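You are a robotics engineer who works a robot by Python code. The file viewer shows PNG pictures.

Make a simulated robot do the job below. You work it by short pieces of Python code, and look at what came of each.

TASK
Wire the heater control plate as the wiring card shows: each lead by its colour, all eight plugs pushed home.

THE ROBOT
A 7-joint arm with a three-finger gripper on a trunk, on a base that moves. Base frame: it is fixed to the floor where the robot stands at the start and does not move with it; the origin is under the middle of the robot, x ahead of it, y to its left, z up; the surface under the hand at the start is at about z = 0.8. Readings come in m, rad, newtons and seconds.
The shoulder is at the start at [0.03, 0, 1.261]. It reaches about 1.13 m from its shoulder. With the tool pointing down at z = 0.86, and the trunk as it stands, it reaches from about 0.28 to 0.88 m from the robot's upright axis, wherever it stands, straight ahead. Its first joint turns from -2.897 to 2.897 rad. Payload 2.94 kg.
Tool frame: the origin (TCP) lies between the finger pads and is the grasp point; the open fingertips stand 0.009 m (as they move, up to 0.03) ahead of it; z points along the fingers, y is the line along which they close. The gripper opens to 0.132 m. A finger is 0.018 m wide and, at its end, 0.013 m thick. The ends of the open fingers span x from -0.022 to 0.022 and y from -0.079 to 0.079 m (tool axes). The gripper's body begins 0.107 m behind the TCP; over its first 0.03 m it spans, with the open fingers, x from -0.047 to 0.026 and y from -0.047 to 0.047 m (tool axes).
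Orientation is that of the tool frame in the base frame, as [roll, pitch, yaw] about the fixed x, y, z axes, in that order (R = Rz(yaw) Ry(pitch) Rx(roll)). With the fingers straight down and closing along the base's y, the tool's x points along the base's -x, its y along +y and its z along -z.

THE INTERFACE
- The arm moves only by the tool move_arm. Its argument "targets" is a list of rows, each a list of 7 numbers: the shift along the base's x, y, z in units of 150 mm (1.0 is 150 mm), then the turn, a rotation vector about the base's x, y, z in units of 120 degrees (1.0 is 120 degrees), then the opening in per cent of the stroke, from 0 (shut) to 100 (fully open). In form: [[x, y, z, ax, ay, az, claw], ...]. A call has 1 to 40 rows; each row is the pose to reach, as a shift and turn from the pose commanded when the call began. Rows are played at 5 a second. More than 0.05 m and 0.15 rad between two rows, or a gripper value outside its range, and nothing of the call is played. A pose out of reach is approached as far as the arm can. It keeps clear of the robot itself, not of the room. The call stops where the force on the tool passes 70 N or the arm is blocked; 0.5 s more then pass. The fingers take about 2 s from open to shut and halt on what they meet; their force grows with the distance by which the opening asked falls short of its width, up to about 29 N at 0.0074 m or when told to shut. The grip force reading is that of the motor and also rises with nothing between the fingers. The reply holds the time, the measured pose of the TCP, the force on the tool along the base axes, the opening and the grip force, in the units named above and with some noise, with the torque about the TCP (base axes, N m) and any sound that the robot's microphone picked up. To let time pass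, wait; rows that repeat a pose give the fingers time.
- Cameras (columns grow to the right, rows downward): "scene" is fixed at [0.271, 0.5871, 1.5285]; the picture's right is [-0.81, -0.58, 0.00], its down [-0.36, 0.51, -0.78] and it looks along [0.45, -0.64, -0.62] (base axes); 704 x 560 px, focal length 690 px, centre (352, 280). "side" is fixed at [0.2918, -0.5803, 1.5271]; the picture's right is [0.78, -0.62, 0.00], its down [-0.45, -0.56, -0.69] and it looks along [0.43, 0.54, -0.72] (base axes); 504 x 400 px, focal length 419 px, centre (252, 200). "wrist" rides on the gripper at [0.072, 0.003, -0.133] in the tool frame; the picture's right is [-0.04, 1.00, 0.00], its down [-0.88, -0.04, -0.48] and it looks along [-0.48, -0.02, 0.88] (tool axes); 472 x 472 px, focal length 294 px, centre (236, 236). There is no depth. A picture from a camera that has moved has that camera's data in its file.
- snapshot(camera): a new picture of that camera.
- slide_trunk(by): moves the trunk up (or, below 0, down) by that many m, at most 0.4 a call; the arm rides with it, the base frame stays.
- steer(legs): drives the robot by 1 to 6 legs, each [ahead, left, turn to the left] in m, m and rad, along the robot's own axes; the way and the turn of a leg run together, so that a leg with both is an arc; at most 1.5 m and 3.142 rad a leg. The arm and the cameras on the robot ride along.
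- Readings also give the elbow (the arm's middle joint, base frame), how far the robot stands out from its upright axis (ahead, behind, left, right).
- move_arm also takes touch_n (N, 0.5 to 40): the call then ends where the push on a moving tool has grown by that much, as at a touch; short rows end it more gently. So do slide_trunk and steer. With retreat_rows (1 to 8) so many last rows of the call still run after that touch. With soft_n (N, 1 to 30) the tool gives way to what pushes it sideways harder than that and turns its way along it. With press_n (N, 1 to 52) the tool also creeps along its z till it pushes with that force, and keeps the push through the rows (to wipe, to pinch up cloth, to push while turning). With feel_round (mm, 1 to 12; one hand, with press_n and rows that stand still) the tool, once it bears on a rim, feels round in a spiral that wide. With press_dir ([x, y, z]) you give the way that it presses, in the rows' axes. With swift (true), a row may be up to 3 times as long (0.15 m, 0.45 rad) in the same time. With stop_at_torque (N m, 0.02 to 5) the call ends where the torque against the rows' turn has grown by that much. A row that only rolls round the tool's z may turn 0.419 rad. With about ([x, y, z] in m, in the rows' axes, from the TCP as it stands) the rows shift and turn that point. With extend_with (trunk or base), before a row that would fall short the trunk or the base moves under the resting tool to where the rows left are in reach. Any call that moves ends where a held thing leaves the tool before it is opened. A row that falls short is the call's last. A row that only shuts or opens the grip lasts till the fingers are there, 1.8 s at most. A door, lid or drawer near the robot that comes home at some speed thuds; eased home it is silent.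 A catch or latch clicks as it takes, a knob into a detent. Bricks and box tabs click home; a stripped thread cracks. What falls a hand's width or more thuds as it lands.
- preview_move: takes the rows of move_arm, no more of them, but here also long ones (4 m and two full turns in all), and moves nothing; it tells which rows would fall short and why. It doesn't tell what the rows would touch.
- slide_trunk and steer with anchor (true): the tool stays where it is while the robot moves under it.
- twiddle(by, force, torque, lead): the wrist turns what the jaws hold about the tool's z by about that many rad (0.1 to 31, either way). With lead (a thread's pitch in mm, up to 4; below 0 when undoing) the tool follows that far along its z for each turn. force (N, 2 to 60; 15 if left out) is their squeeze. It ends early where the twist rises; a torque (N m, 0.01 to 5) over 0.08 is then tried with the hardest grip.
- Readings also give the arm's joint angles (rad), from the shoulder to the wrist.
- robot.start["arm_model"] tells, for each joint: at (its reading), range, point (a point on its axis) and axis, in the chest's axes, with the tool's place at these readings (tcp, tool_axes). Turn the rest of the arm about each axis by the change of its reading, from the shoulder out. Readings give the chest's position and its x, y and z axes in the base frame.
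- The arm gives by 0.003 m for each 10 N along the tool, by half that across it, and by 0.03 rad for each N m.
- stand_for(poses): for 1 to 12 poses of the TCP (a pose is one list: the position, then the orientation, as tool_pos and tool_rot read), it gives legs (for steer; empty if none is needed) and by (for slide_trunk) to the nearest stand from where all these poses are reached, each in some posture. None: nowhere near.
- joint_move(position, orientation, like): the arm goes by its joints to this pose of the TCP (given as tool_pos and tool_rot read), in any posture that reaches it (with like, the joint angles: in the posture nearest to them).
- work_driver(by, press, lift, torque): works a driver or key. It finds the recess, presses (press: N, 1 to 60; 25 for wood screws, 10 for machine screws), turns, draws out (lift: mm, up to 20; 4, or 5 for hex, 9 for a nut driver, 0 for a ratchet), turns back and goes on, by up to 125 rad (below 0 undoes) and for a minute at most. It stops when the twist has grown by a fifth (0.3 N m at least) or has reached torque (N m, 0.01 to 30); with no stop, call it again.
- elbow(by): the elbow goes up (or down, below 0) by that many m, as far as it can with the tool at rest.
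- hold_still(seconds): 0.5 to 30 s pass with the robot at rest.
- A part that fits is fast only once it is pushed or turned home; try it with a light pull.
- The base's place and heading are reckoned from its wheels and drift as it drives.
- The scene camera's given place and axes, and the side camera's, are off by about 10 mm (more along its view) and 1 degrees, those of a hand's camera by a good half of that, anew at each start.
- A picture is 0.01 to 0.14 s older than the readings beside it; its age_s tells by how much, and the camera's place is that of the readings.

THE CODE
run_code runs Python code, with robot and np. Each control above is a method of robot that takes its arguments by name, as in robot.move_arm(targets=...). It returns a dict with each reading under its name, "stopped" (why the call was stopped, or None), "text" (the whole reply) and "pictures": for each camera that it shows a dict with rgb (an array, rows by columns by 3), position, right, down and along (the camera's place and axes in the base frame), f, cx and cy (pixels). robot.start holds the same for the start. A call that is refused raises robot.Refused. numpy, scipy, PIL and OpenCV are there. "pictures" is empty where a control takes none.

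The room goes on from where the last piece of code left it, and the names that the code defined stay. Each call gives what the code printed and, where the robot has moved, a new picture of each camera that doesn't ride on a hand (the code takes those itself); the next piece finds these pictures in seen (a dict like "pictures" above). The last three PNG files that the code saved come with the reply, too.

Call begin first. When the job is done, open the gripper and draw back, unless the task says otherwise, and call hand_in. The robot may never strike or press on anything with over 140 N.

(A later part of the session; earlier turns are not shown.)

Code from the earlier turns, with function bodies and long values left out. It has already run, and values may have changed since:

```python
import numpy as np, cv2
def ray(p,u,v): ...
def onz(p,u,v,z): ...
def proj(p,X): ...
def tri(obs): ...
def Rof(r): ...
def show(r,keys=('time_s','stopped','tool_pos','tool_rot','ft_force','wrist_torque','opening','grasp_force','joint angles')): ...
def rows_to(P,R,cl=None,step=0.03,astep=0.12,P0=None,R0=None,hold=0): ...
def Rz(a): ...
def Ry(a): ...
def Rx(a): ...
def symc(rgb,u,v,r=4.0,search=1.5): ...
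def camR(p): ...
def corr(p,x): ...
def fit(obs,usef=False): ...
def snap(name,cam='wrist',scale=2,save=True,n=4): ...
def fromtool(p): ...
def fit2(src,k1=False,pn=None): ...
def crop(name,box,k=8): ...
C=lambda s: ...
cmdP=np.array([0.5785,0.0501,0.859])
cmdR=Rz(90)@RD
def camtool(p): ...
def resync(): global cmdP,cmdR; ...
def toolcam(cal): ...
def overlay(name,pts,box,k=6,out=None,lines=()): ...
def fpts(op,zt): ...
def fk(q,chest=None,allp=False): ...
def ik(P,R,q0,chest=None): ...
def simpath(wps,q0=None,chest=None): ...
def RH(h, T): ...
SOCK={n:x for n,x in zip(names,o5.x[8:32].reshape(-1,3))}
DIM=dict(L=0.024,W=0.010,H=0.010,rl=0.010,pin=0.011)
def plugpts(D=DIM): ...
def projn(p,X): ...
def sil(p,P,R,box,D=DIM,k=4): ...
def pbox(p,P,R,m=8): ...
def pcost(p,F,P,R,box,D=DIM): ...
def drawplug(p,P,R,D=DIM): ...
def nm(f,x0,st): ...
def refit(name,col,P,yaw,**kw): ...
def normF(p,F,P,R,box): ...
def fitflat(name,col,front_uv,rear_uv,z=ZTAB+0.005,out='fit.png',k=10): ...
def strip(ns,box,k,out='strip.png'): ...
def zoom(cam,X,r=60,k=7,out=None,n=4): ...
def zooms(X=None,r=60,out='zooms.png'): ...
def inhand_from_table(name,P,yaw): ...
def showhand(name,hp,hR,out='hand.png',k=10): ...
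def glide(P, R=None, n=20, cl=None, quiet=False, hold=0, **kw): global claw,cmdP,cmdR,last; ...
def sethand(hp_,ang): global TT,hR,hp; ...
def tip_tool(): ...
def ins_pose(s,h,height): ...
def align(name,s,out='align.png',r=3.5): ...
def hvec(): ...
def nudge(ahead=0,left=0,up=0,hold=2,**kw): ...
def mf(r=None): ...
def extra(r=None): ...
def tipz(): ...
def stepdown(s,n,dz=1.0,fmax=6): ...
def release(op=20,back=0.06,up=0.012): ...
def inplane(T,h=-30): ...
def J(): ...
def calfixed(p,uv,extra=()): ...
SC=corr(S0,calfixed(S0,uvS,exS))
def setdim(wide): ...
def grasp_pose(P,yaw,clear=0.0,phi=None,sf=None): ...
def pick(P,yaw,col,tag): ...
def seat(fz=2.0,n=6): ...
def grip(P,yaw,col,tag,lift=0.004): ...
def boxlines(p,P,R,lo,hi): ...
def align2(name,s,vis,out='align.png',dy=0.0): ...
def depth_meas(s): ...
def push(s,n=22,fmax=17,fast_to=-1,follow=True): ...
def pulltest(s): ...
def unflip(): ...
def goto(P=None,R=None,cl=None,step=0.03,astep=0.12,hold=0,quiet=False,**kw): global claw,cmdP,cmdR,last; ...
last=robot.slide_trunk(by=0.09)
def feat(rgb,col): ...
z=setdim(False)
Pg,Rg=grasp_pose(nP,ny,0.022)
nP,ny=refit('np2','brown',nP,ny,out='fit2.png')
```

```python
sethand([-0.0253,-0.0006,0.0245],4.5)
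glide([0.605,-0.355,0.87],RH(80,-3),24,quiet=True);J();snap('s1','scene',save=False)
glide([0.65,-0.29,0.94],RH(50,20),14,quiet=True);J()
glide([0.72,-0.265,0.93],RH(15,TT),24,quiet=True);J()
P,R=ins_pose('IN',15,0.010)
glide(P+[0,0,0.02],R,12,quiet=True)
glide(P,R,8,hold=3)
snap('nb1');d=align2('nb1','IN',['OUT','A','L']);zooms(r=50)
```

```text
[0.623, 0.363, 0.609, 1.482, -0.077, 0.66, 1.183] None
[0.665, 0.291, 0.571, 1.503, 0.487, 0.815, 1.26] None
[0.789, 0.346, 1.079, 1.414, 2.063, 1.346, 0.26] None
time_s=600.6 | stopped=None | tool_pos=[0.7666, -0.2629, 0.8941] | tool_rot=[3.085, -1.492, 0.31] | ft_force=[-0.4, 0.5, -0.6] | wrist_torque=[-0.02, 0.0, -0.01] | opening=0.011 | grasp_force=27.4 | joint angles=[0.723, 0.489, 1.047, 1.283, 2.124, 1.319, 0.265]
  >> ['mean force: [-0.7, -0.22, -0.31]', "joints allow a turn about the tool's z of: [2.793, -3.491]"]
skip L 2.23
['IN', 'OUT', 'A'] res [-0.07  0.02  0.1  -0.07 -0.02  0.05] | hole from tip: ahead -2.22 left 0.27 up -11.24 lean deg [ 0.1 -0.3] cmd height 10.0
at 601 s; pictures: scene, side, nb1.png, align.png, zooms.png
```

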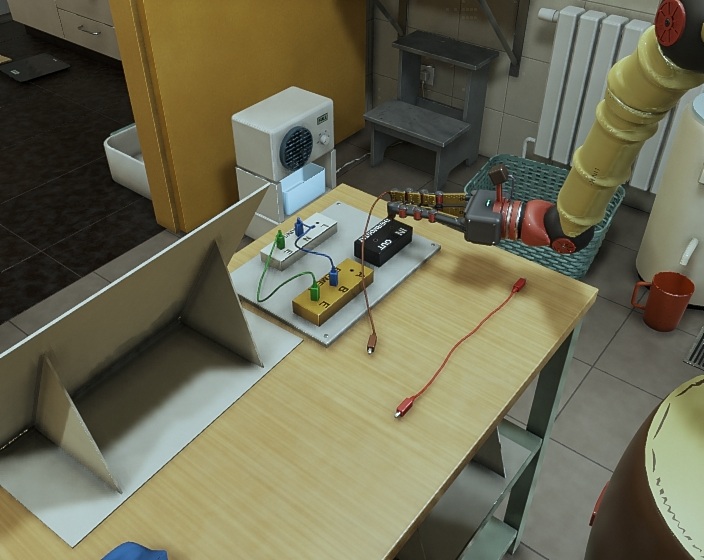

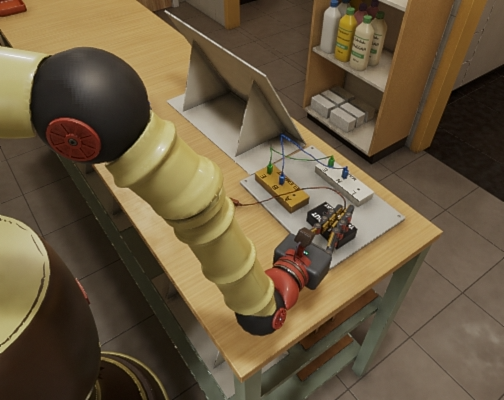

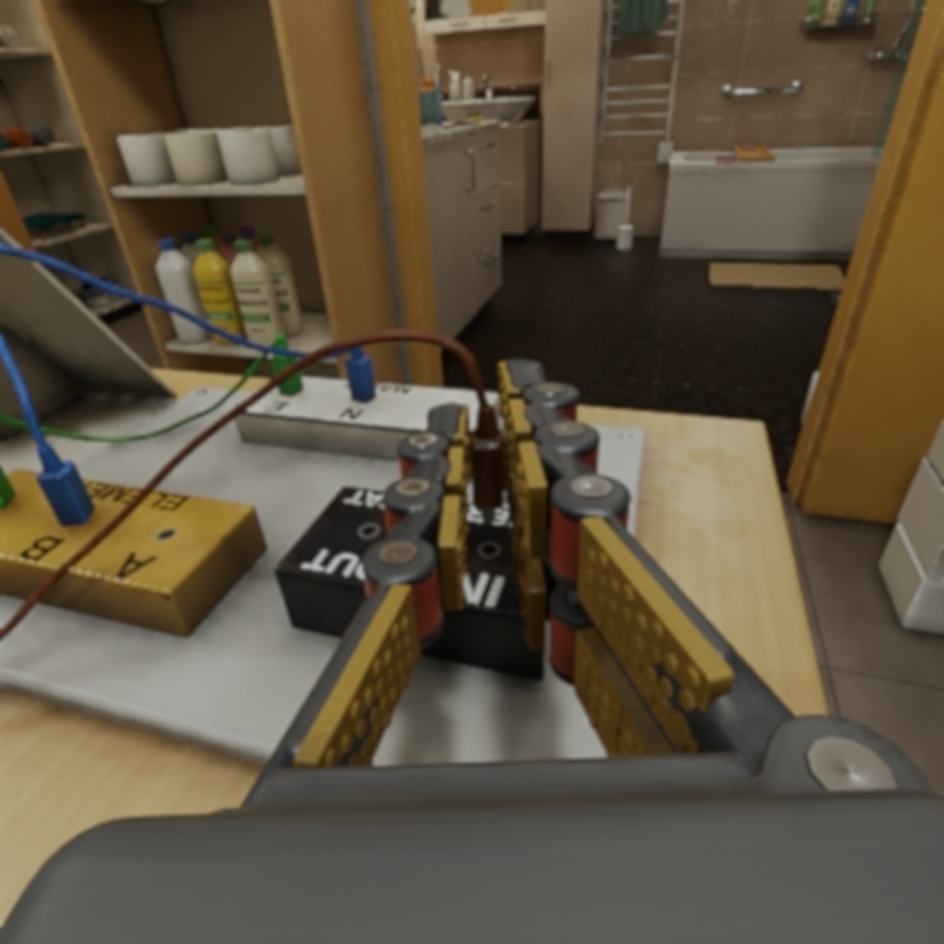

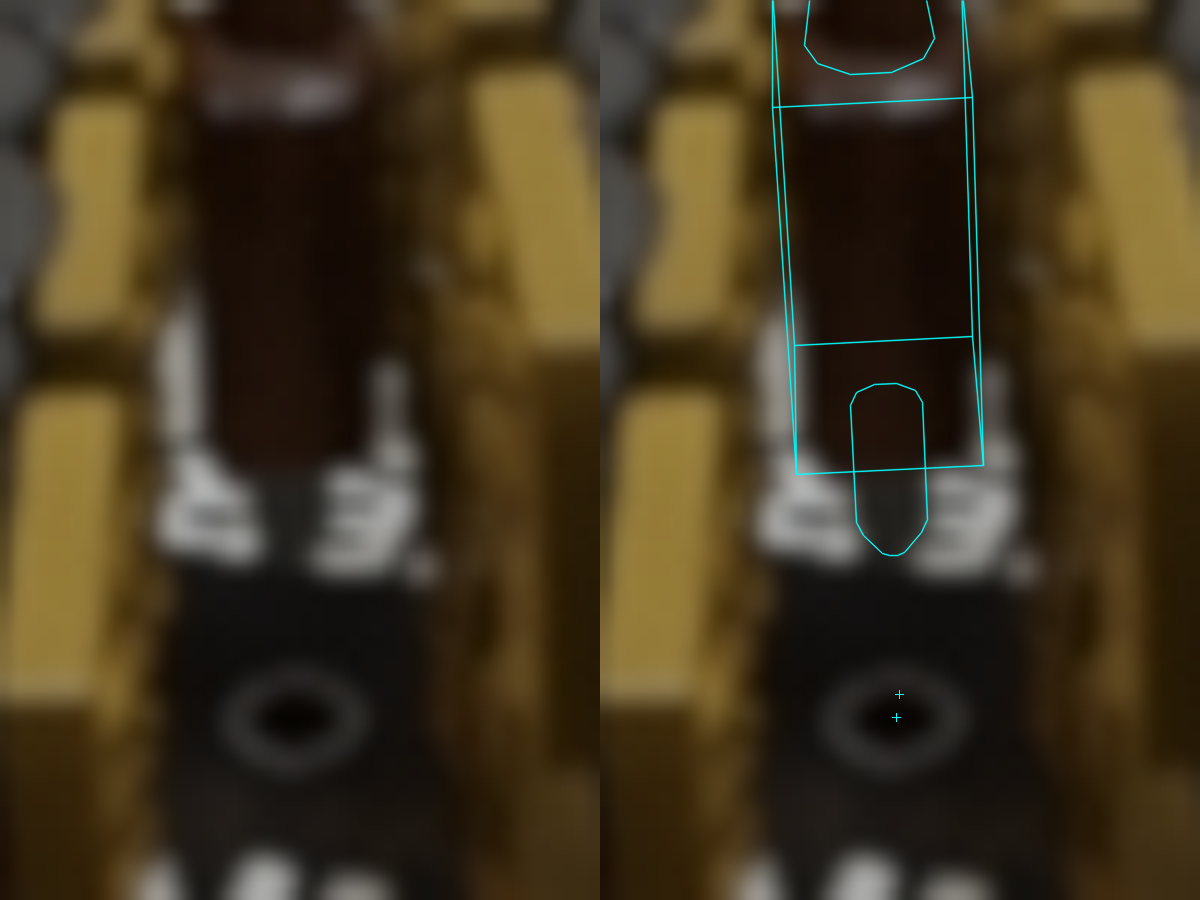

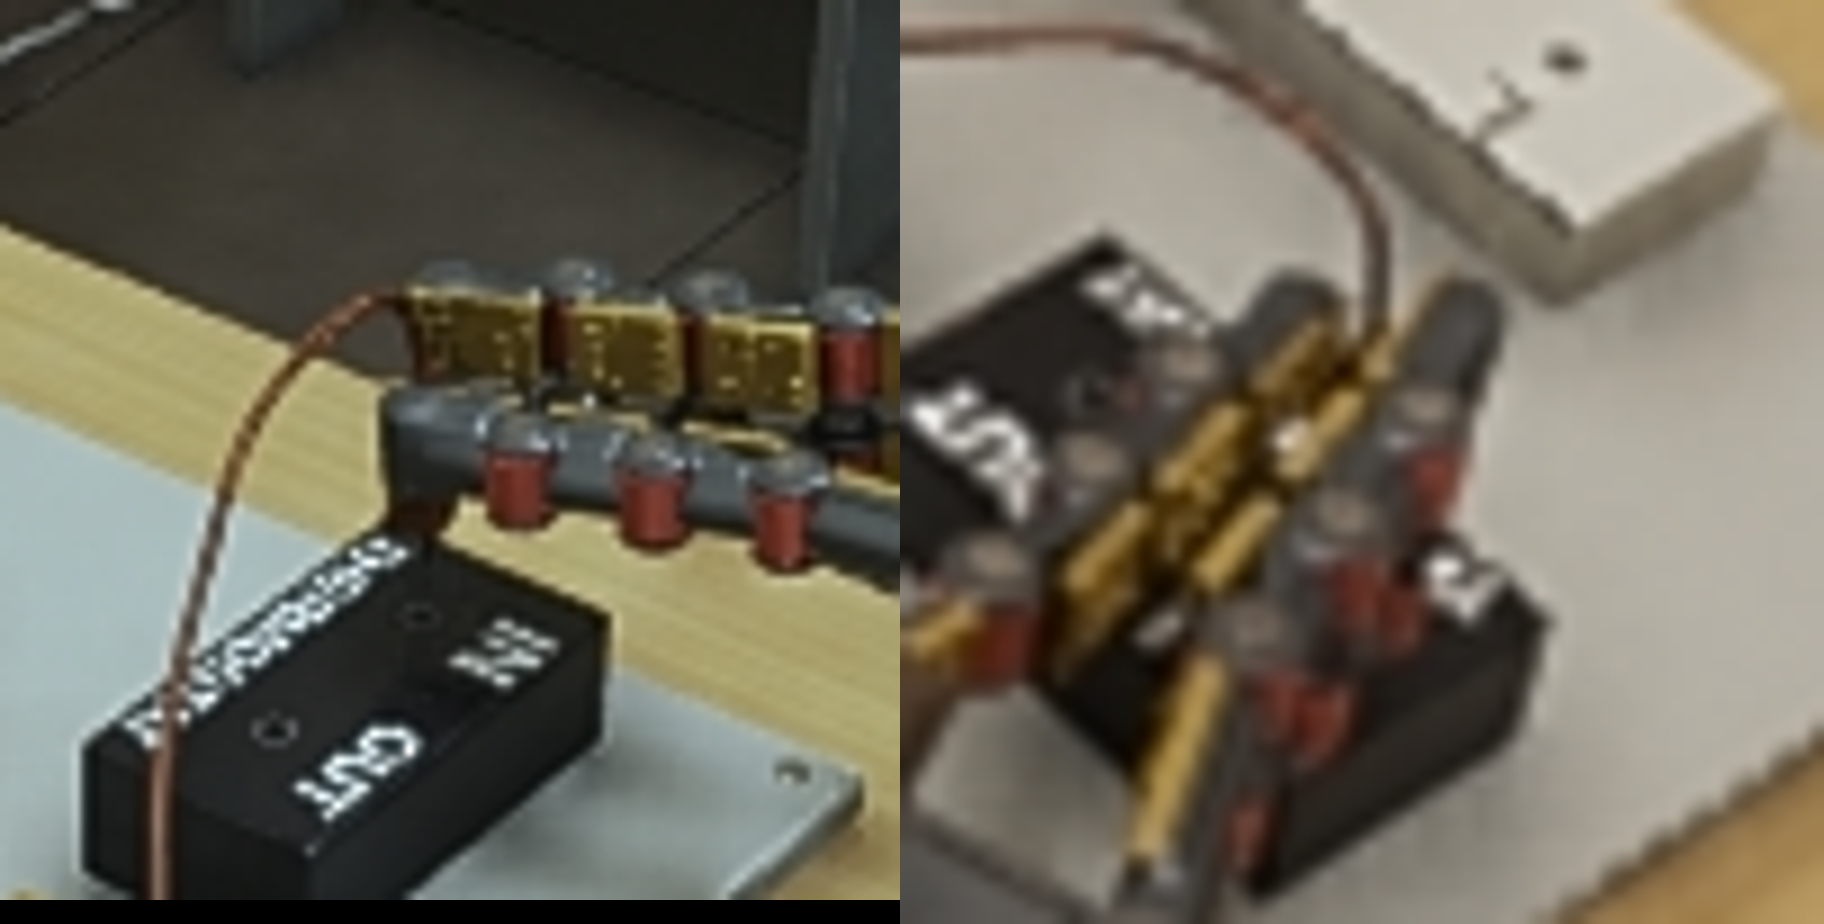

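```python
nudge(-1.2,0.1,-5,hold=3);snap('nb2',save=False);d=align2('nb2','IN',['OUT','A'],out=None)
nudge(np.clip(d[0]+0.8,-0.7,0.7),np.clip(d[1]-0.1,-1,1),0)
ok=push('IN');print(ok)
if ok: pulltest('IN');release(op=18,back=0.06,up=0.012)
snap('nr1');zooms(SOCK['IN']+[0,0,0.02],r=60)
```

```text
['IN', 'OUT', 'A'] res [-0.04 -0.08  0.11  0.02 -0.04  0.06] | hole from tip: ahead -0.08 left -0.05 up -6.27 lean deg [ 0.  -0.3] cmd height 5.0
cmd 0.0 meas 0.5 F [-0.2  0.  -0.2] 0.011 []
cmd 1.0 meas 1.6 F [-0.1  0.  -0. ] 0.011 []
cmd 2.0 meas 1.6 F [-0.4  0.3  0.1] 0.011 []
cmd 3.0 meas 2.8 F [-1.1  1.1  1.8] 0.011 []
cmd 4.0 meas 4.0 F [-1.   1.   2.4] 0.011 []
cmd 5.0 meas 5.2 F [-1.4  1.6  3.9] 0.011 []
cmd 6.0 meas 7.0 F [-1.8  1.7  4.6] 0.011 []
cmd 7.0 meas 7.1 F [-1.3  0.2  5.3] 0.011 []
cmd 8.0 meas 5.5 F [-0.9  0.1  6.9] 0.011 []
cmd 9.0 meas 5.7 F [-0.9  0.   7.5] 0.011 []
cmd 10.0 meas 5.6 F [-1.5  0.3  9.2] 0.011 []
cmd 11.0 meas 5.9 F [-1.4  0.6 10.3] 0.011 []
cmd 12.0 meas 9.6 F [-1.   0.2  7.7] 0.011 []
cmd 13.0 meas 10.0 F [-0.4  0.2  8. ] 0.011 ['heard: snap']
cmd 14.0 meas 10.0 F [-1.   0.1  8. ] 0.011 []
cmd 15.0 meas 11.2 F [-1.1  0.8  9.4] 0.011 []
cmd 16.0 meas 11.3 F [-1.9  1.4 12.2] 0.011 []
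cmd 17.0 meas 11.2 F [-2.6  2.5 14.6] 0.011 []
True
cmd 10.8 meas 11.3 F [ 2.9 -0.9  0.6] []
cmd 10.0 meas 11.3 F [ 3.2 -1.9 -1.6] []
cmd 9.2 meas 11.3 F [ 3.6 -1.9 -2. ] []
cmd 8.4 meas 11.3 F [ 3.9 -2.6 -3.8] []
unloaded [ 3.58 -0.98 -2.2 ]
opened 0.0238 [-0.11  0.17  0.1 ] []
time_s=638.1 | stopped=None | tool_pos=[0.7077, -0.2765, 0.8877] | tool_rot=[3.121, -1.492, 0.273] | ft_force=[-0.6, 0.2, 0.3] | wrist_torque=[-0.01, 0.01, 0.02] | opening=0.0238 | grasp_force=0.0 | joint angles=[0.829, 0.45, 1.084, 1.351, 2.03, 1.375, 0.227]
  >> ['mean force: [-0.55, 0.16, -0.21]', "joints allow a turn about the tool's z of: [2.793, -3.316]"]
at 638 s; pictures: scene, side, nr1.png, zooms.png
```

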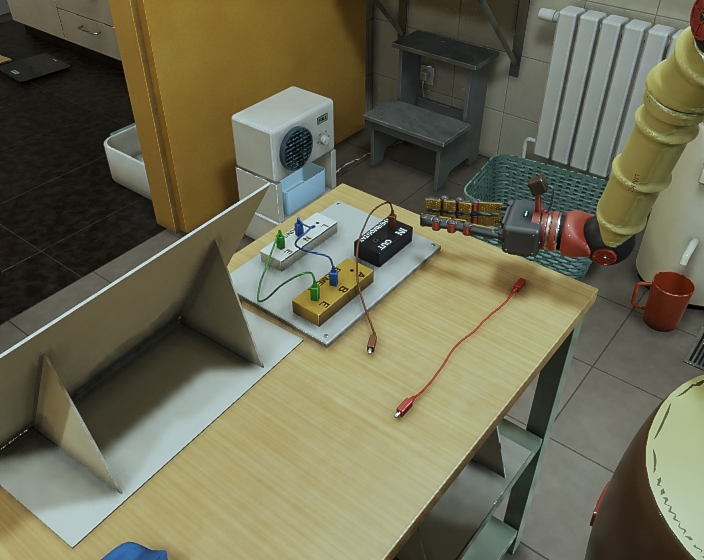

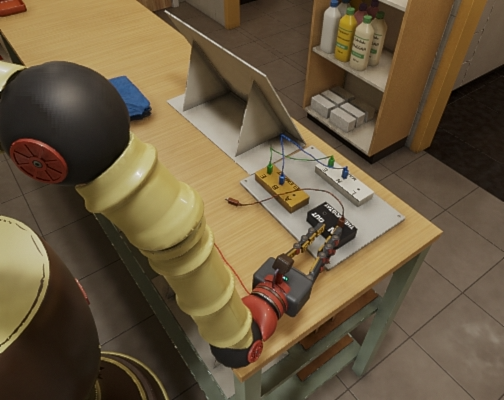

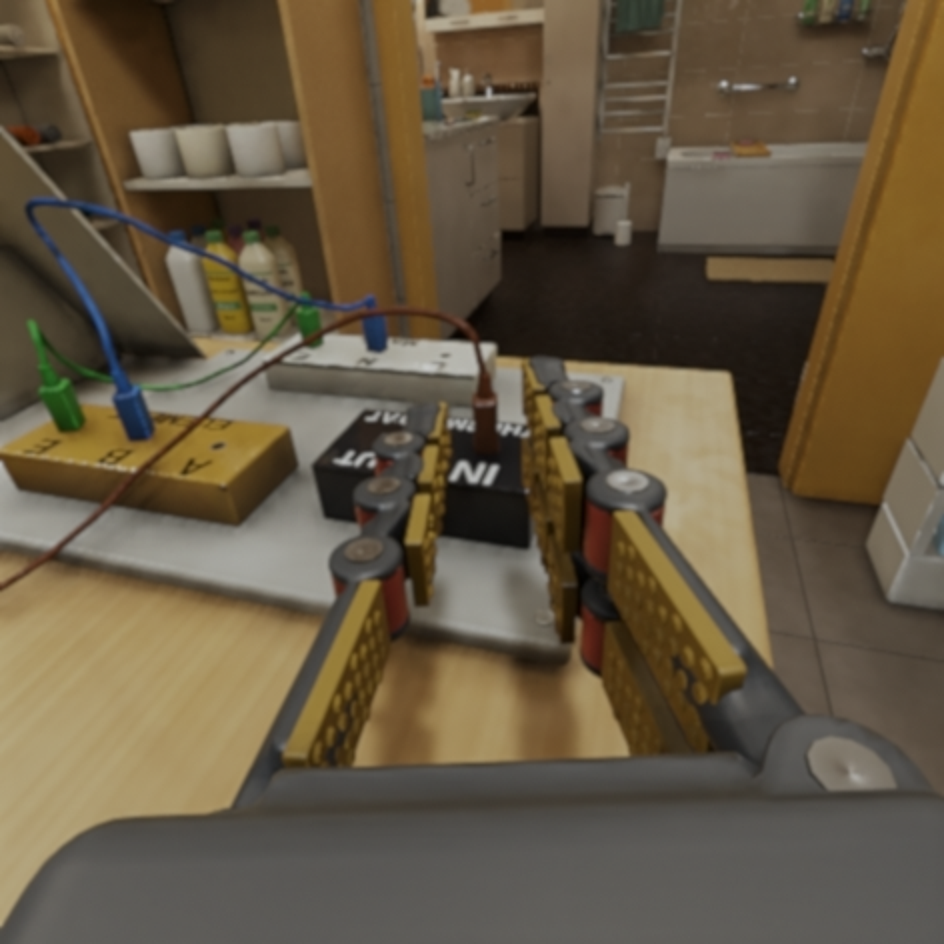

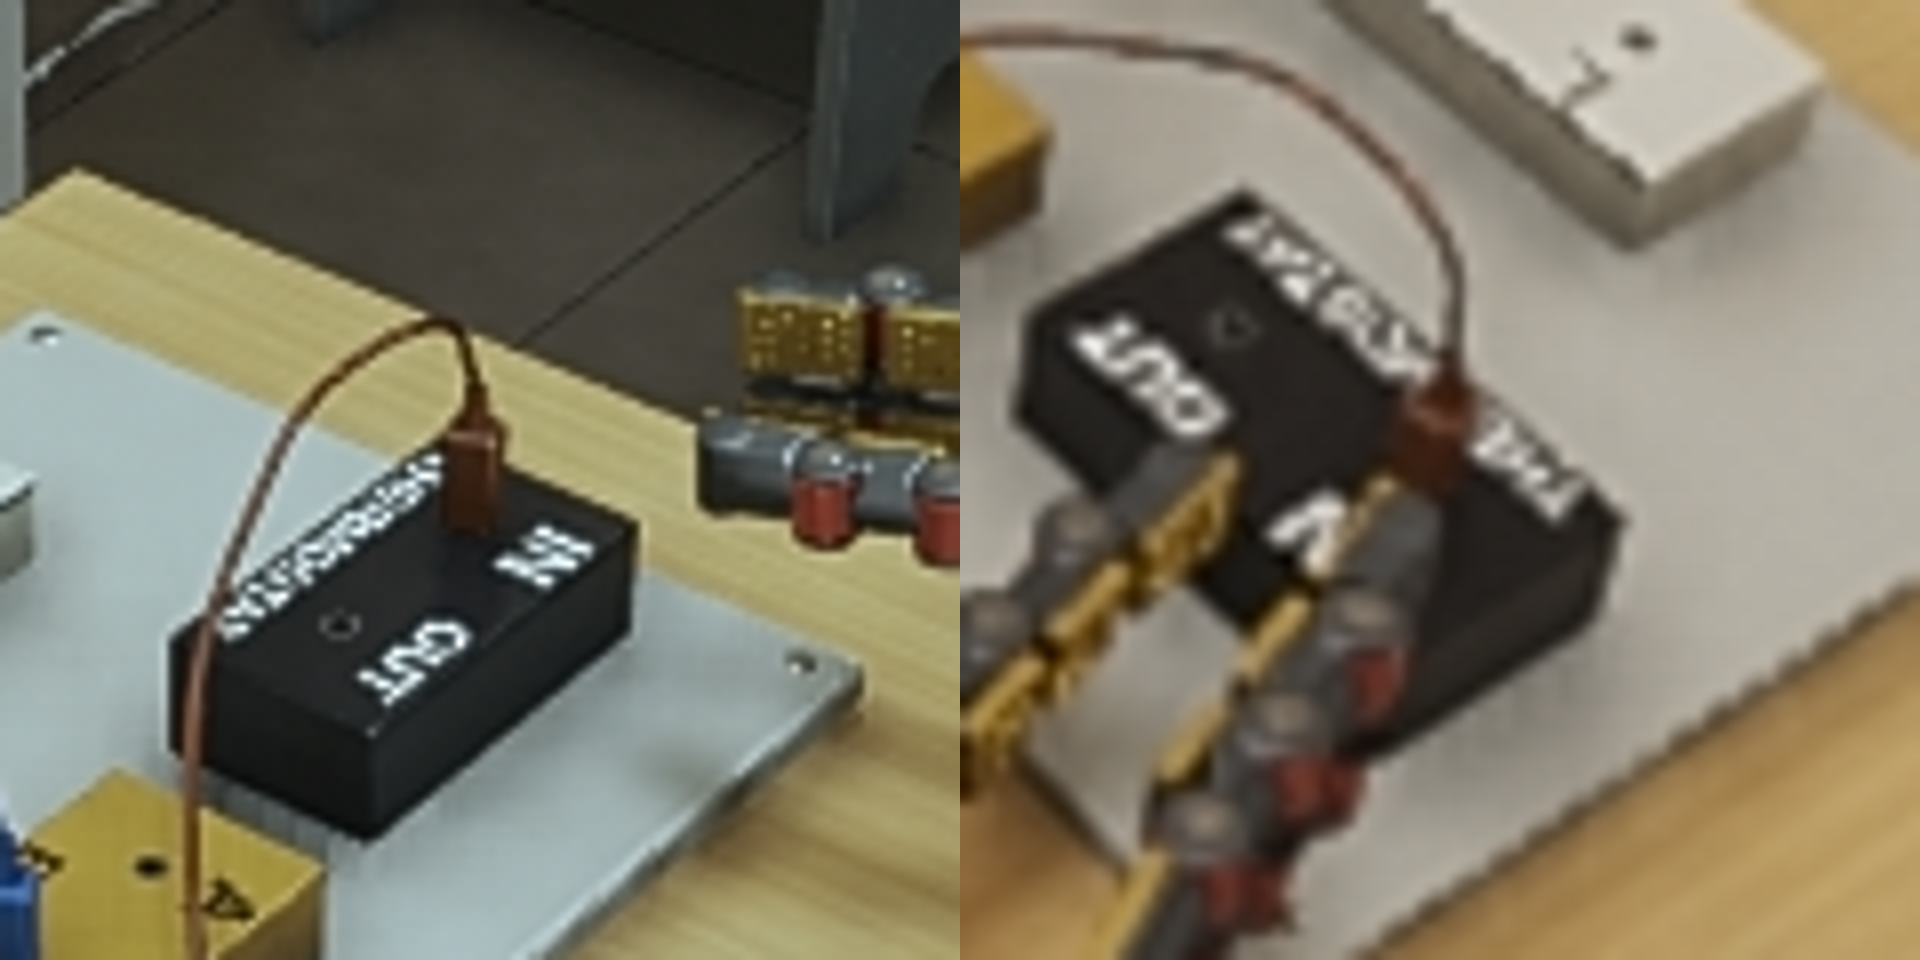

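```python
a=onz(SC,370,349.5,0.806);b=onz(SC,374,335,0.806);h=np.degrees(np.arctan2(*(b-a)[1::-1]));print(a,b,h)
goto([0.68,-0.26,1.0],RH(20,70),quiet=True);J()
goto([0.61,-0.18,1.0],RH(35,0),quiet=True);J()
goto([0.59,-0.10,1.0],RH(150,0),quiet=True)
goto([0.61,-0.05,1.0],RH(260,0),cl=32,quiet=True)
goto([b[0]-0.003,b[1]+0.006,0.885],RH(h,-3),hold=3);snap('nq1')
```

```text
[ 0.6701 -0.017   0.806 ] [ 0.6828 -0.0467  0.806 ] -66.78503146097933
[0.836, 0.091, 0.92, 1.639, 1.747, 1.075, 0.52] None
[0.36, 0.169, 0.342, 1.826, -0.003, 0.801, 2.178] None
time_s=652.5 | stopped=None | tool_pos=[0.6801, -0.0406, 0.8841] | tool_rot=[3.136, 0.053, -1.164] | ft_force=[-0.5, 1.3, -0.2] | wrist_torque=[-0.02, -0.05, -0.02] | opening=0.0419 | grasp_force=0.1 | joint angles=[0.099, 0.377, 0.45, 1.674, 0.075, 0.67, -2.136]
  >> ['mean force: [0.36, -0.13, -0.07]', "joints allow a turn about the tool's z of: [5.061, -0.873]"]
at 652 s; pictures: scene, side, nq1.png
```

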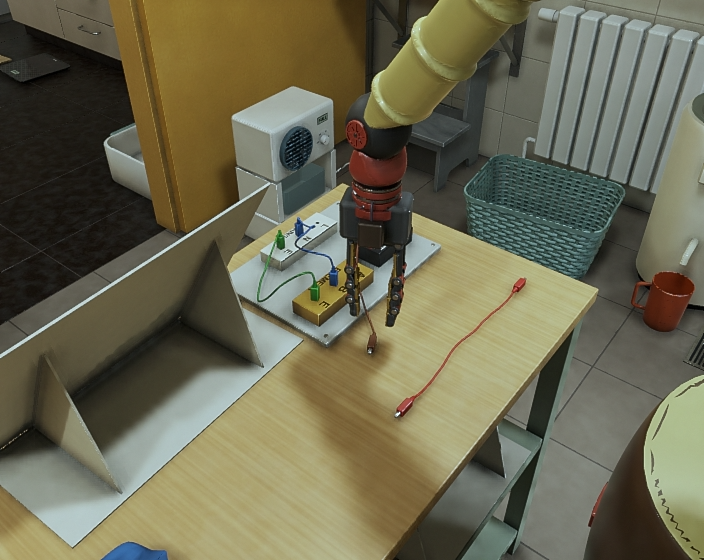

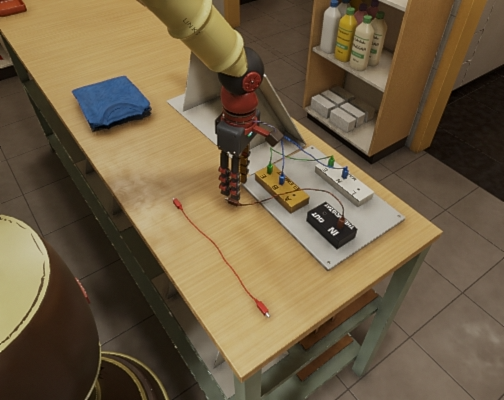

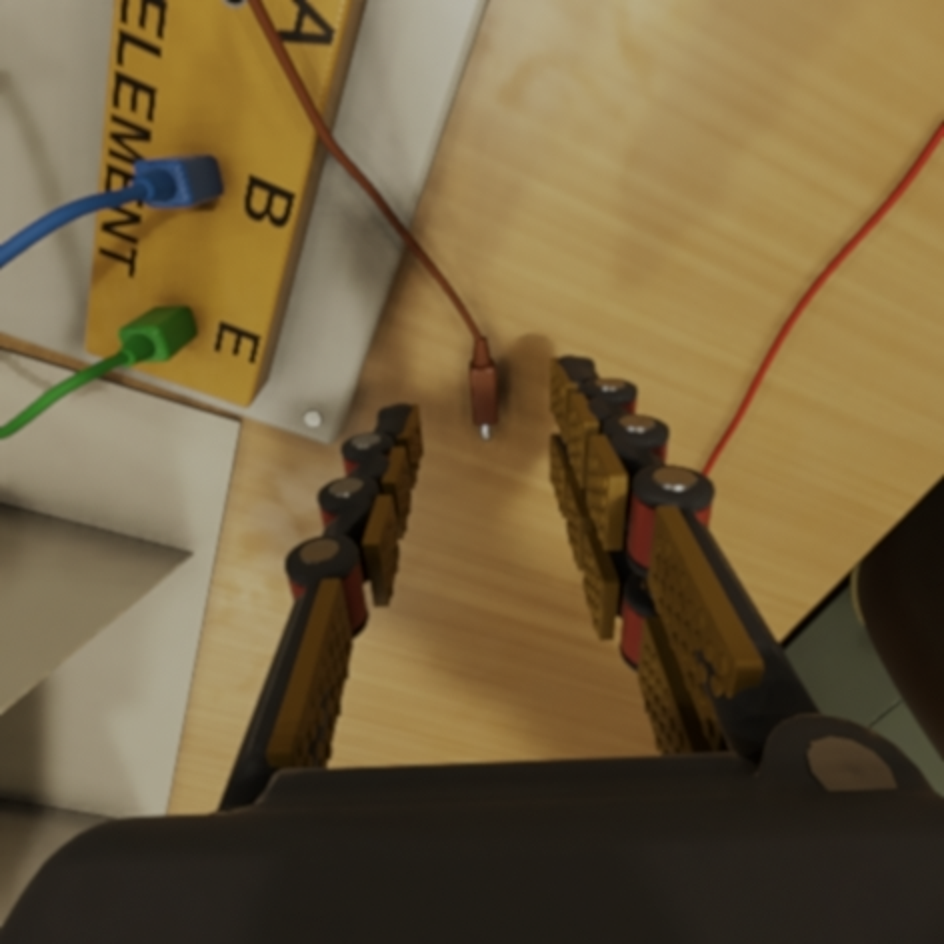

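```python
z=setdim(False);PHI=4.5;SF=0.0237
nP,ny=fitflat('nq1','brown',(242.5,212),(241.5,183),z=z,out=None)
Pg,Rg=grasp_pose(nP,ny,0.022)
goto(Pg,Rg,cl=21,hold=4,quiet=True);snap('nq2',save=False);nP,ny=refit('nq2','brown',nP,ny,out='fit2.png')
pick(nP,ny,'brown','nq');crop('nqa',(200,165,290,285),8).save('pick.png')
```

```text
nq1 brown front [ 0.6676 -0.0189  0.8069] yaw 114.3 cost 0.036
nq2 brown front [ 0.67   -0.0195  0.8069] yaw 114.3 cost 0.046
RESYNC off 0.0049
time_s=657.1 | stopped=stopped in row 10: the force on the tool changed by as much as was asked; the commanded pose now lies on the row's line, as far along as the tool got | tool_pos=[0.6814, -0.0424, 0.8306] | tool_rot=[3.135, 0.082, -1.147] | ft_force=[0.2, 0.7, 1.0] | wrist_torque=[-0.04, -0.04, 0.0] | opening=0.0189 | grasp_force=0.1 | joint angles=[0.113, 0.464, 0.487, 1.63, 0.117, 0.606, -2.204]
  >> ["joints allow a turn about the tool's z of: [5.061, -0.698]", "stopped in row 10: the force on the tool changed by as much as was asked; the commanded pose now lies on the row's line, as far along as the tool got"]
touch at [ 0.6803 -0.0418  0.8301] expected 0.8298407102504203
at 657 s; pictures: scene, side, fit2.png, pick.png
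```

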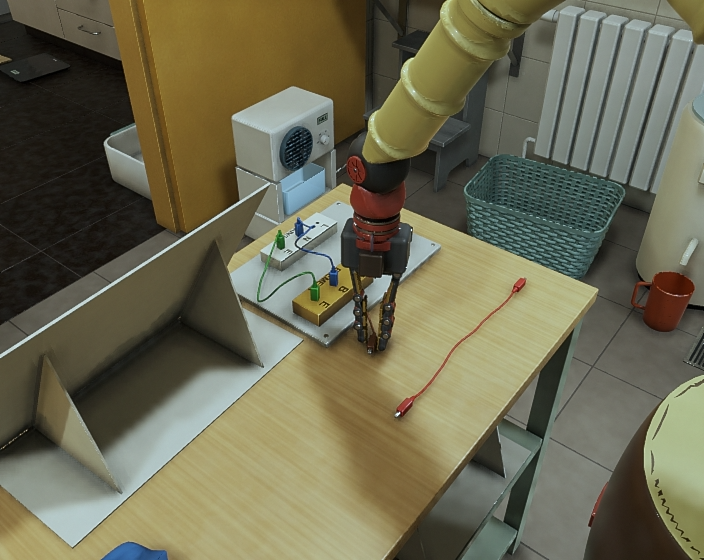

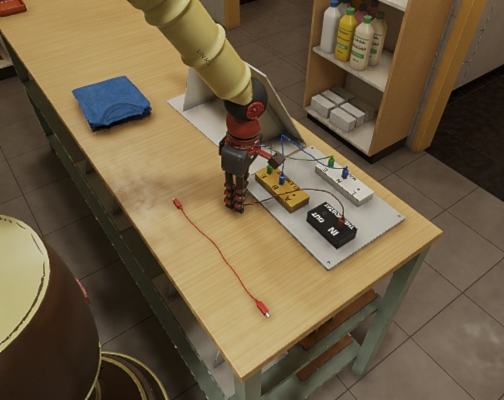

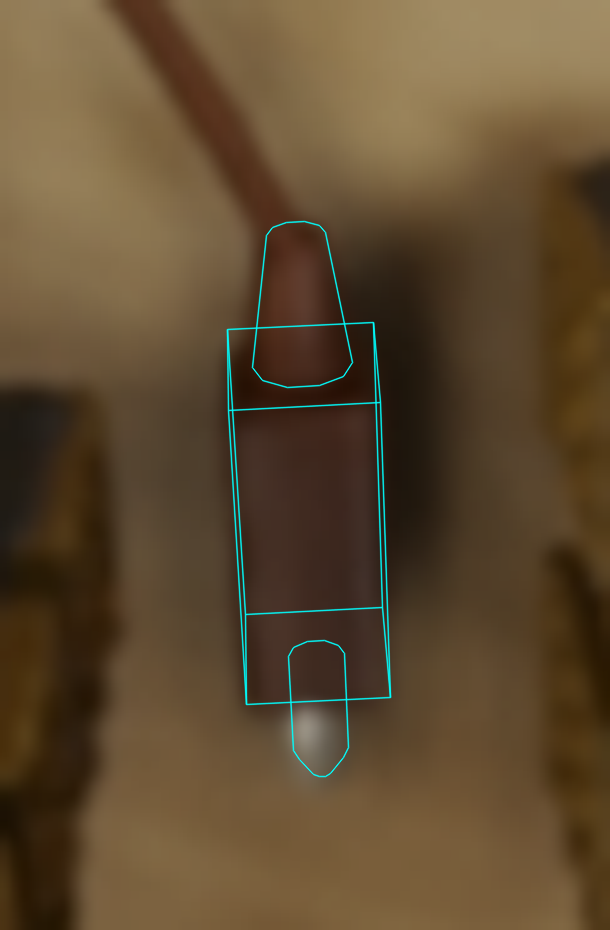

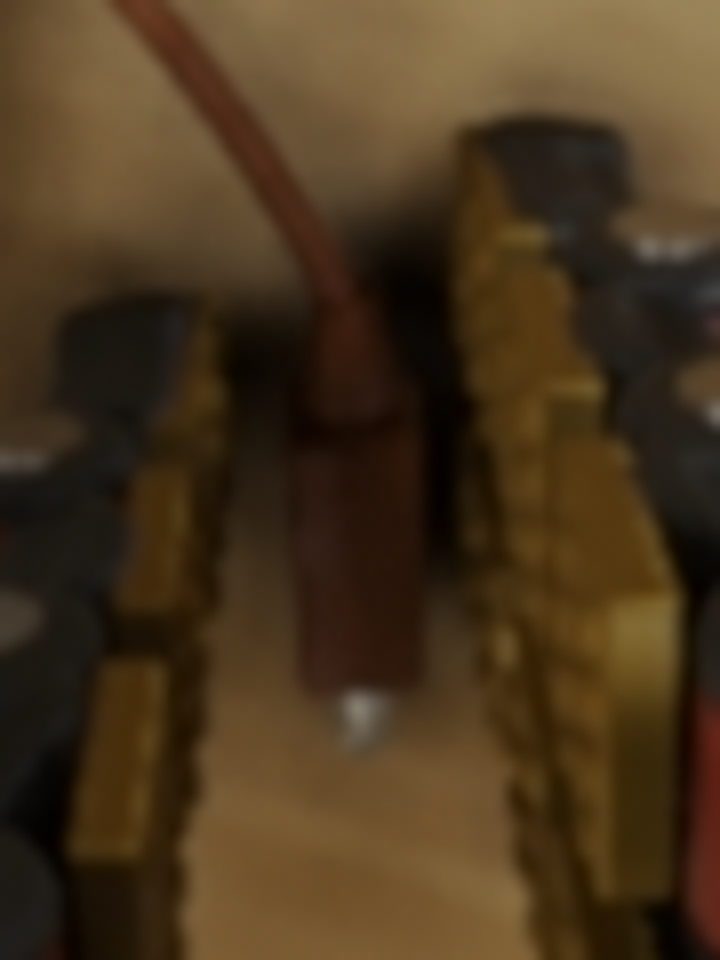

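```python
goto(cmdP+[0,0,0.001],quiet=True,hold=1)
goto(cmdP-Rz(ny)@[0.0010,0,0]+cmdR[:,1]*0.0007,quiet=True,hold=2)
goto(cl=(DIM['W']+0.004)/0.132*100,hold=4,quiet=True);print(last['opening'],mf())
seat(1.2,8)
grip(nP,ny,'brown','nq',0.010)
```

```text
0.0148 [-0.11  0.19  0.02]
seated [ 0.6801 -0.043   0.8291] [0.6802, -0.0437, 0.8301] [-0.34  0.92  1.74] 0.0148
0.0111 16.7 [ 0.19 -0.34  1.57]
0.0108 27.1 [0.25 0.27 1.93]
nqb brown front [ 0.6695 -0.0204  0.8069] yaw 112.9 cost 0.169
in hand [-0.0236 -0.0008  0.0249] 4.635272376959973 -0.027162391434434916
0.0108 27.5 []
at 671 s; pictures: scene, side, hand.png
```

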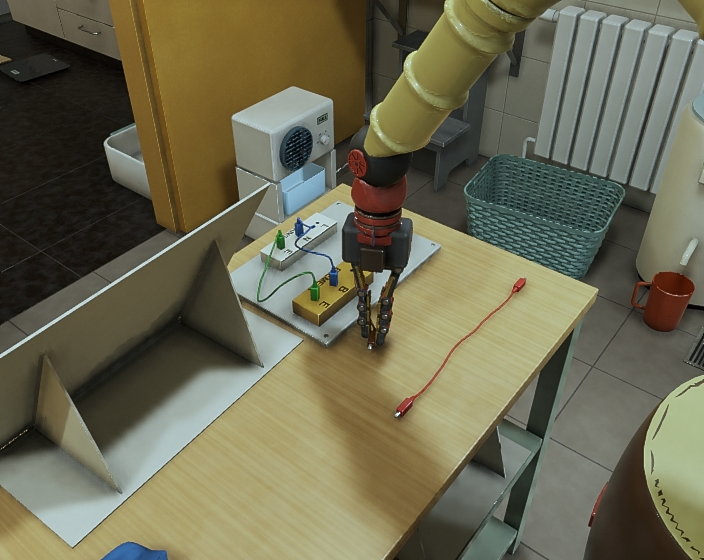

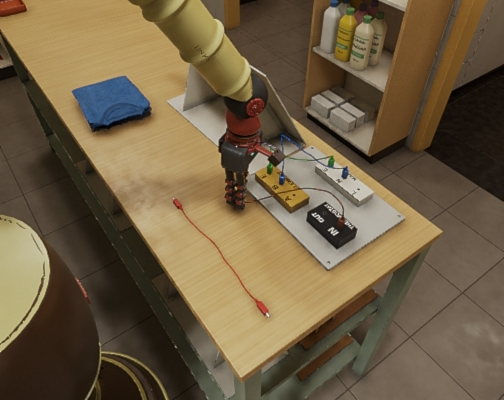

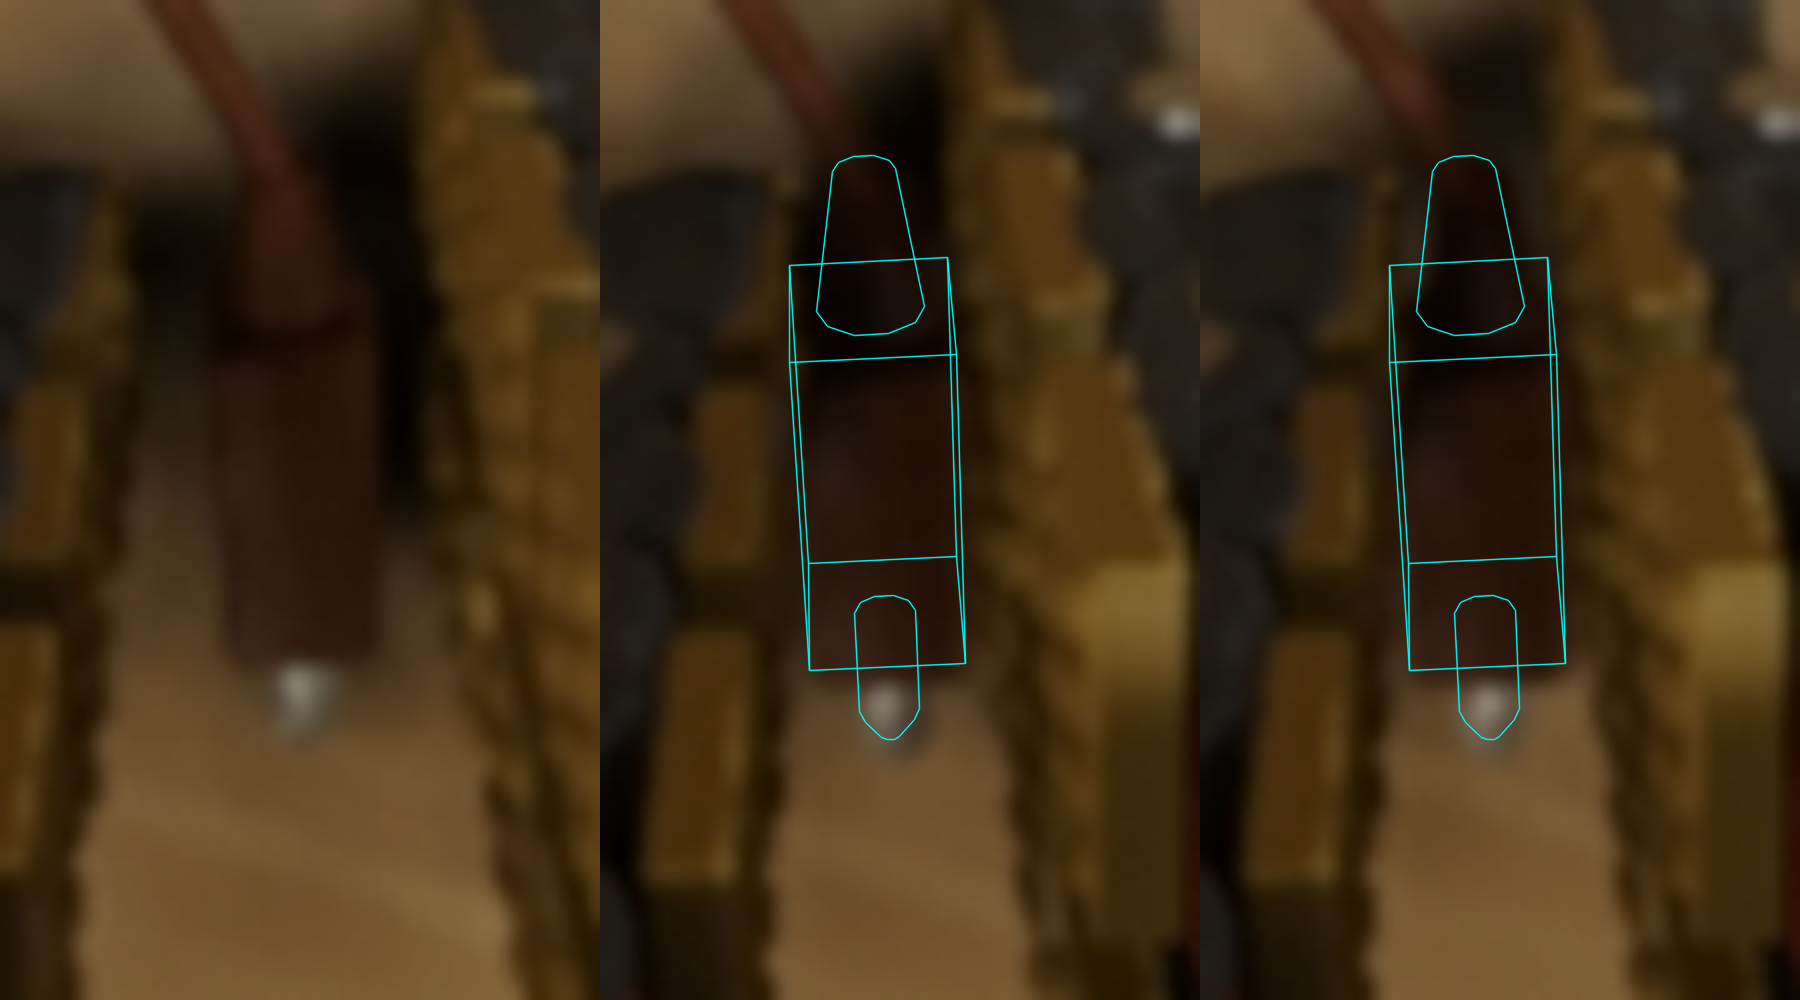

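```python
sethand([-0.0243,-0.0006,0.0245],4.5)
glide([0.70,-0.11,0.97],RH(-66,-3),12,quiet=True);J()
glide([0.765,-0.235,1.13],RH(-100,0),16,quiet=True);J()
glide([0.775,-0.25,1.135],RH(-195,0),22,quiet=True);J()
glide([0.78,-0.25,1.135],RH(-290,0),22,quiet=True);J()
glide([0.83,-0.24,1.08],RH(66,TT),26,quiet=True);J()
zooms([0.82,-0.22,0.97],r=100)
```

```text
[0.22, 0.335, 0.372, 1.597, 0.063, 0.866, -2.253] None
[0.361, 0.466, 0.168, 1.244, 0.002, 1.258, -1.756] None
[0.375, 0.508, 0.159, 1.178, 0.0, 1.297, -0.113] None
[0.372, 0.52, 0.162, 1.152, 0.002, 1.311, 1.55] None
[0.691, 0.918, 0.265, 1.011, 1.342, 1.738, 0.909] None
at 692 s; pictures: scene, side, zooms.png
```

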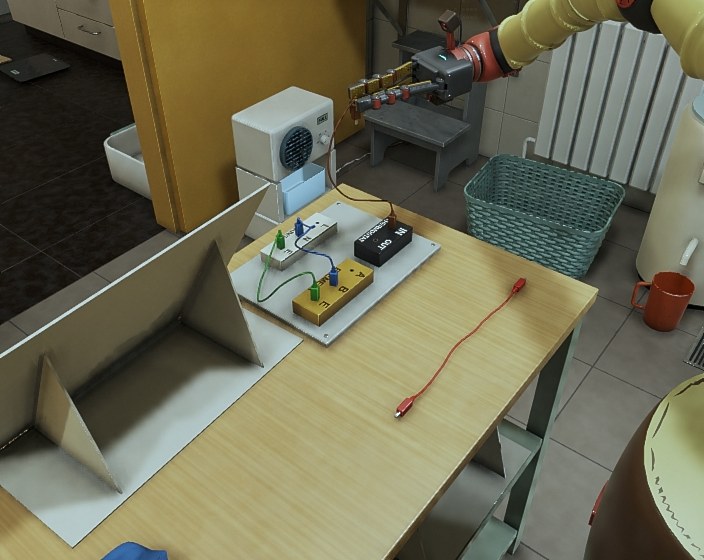

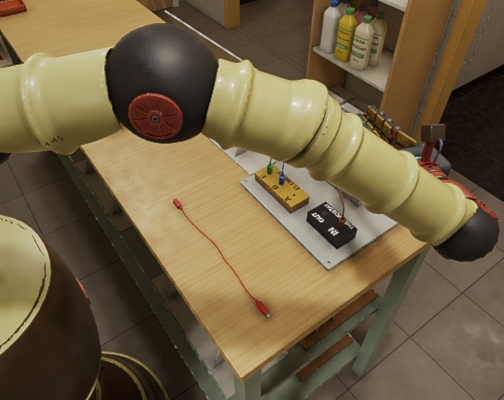

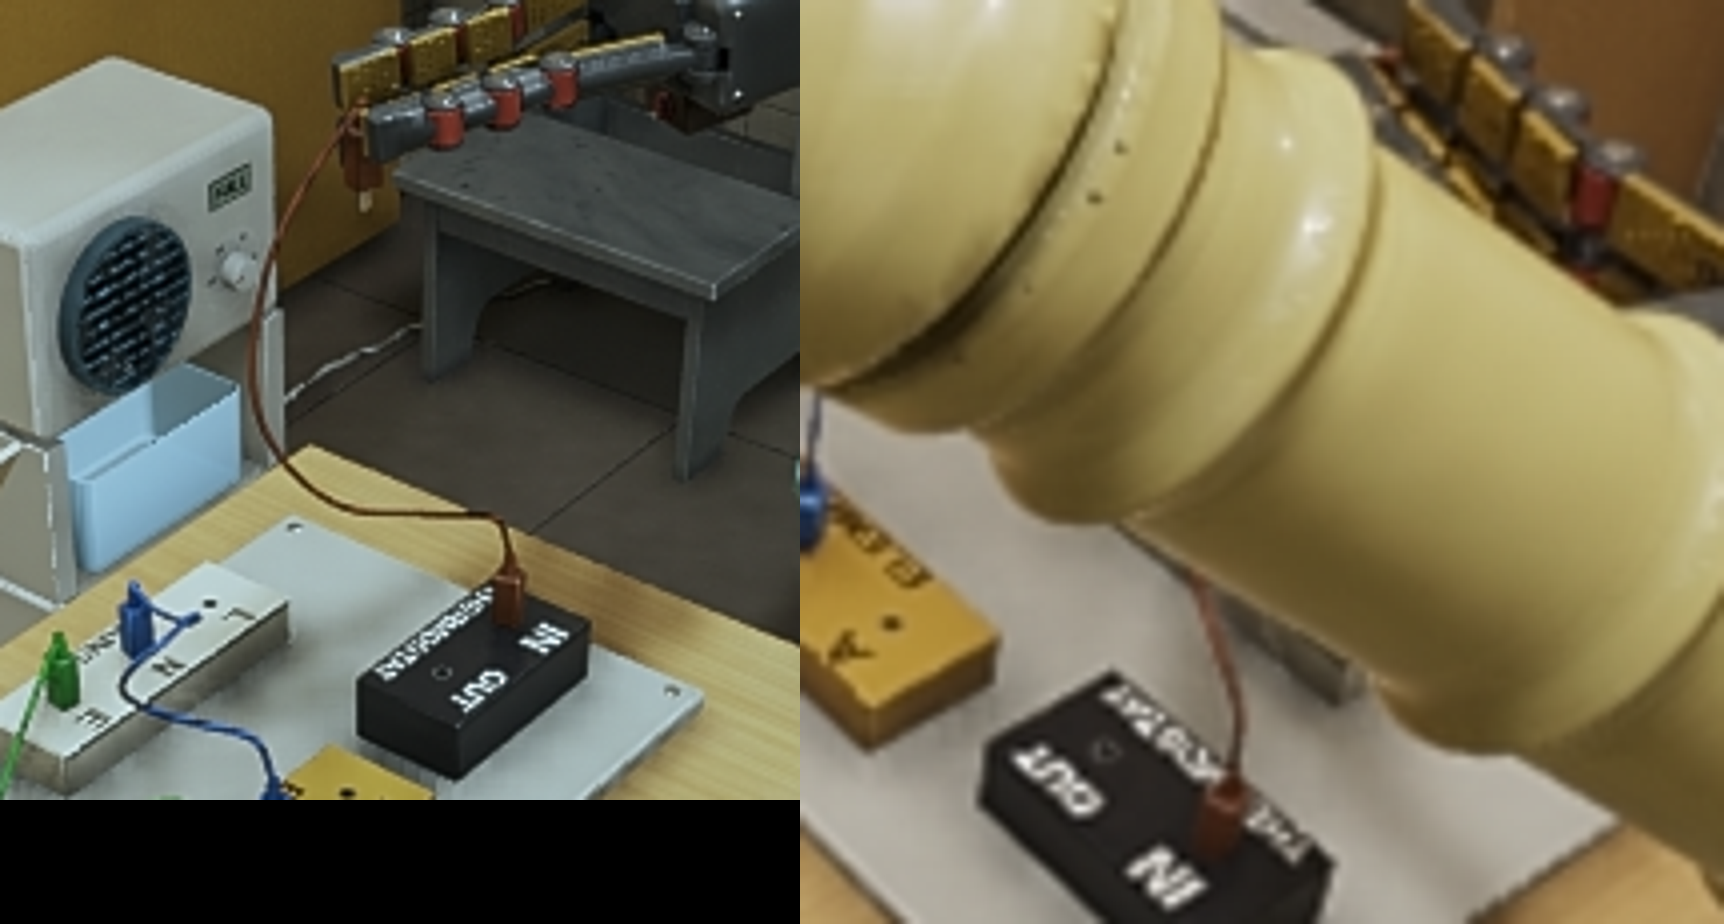

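```python
glide([0.885,-0.23,1.04],RH(68,TT),12,quiet=True);J()
last=robot.slide_trunk(by=1.02-last['chest position'][2]);resync();print(last['chest position'],cmdP)
P,R=ins_pose('L',70,0.010)
glide(P+[0,0,0.025],R,12,quiet=True)
glide(P,R,8,hold=3)
snap('nc1');d=align2('nc1','L',['A','OUT']);zooms(r=60)
```

```text
[0.634, 1.147, 0.173, 0.784, 1.375, 1.745, 1.009] None
[0.1044, -0.0019, 1.0269] [ 0.8857 -0.2305  0.9282]
time_s=703.4 | stopped=None | tool_pos=[0.9036, -0.2237, 0.8834] | tool_rot=[-3.14, -1.49, 1.219] | ft_force=[-0.4, -0.2, -0.2] | wrist_torque=[0.0, 0.01, 0.01] | opening=0.0115 | grasp_force=26.7 | joint angles=[0.613, 1.316, 0.126, 0.627, 1.375, 1.758, 1.038]
  >> ['mean force: [-0.26, -0.27, -0.16]', "joints allow a turn about the tool's z of: [1.92, -4.189]"]
['L', 'A', 'OUT'] res [ 0.02 -0.01  0.02  0.09 -0.02 -0.07] | hole from tip: ahead -0.87 left 0.41 up -10.72 lean deg [-0.  0.] cmd height 10.0
at 703 s; pictures: scene, side, nc1.png, align.png, zooms.png
```

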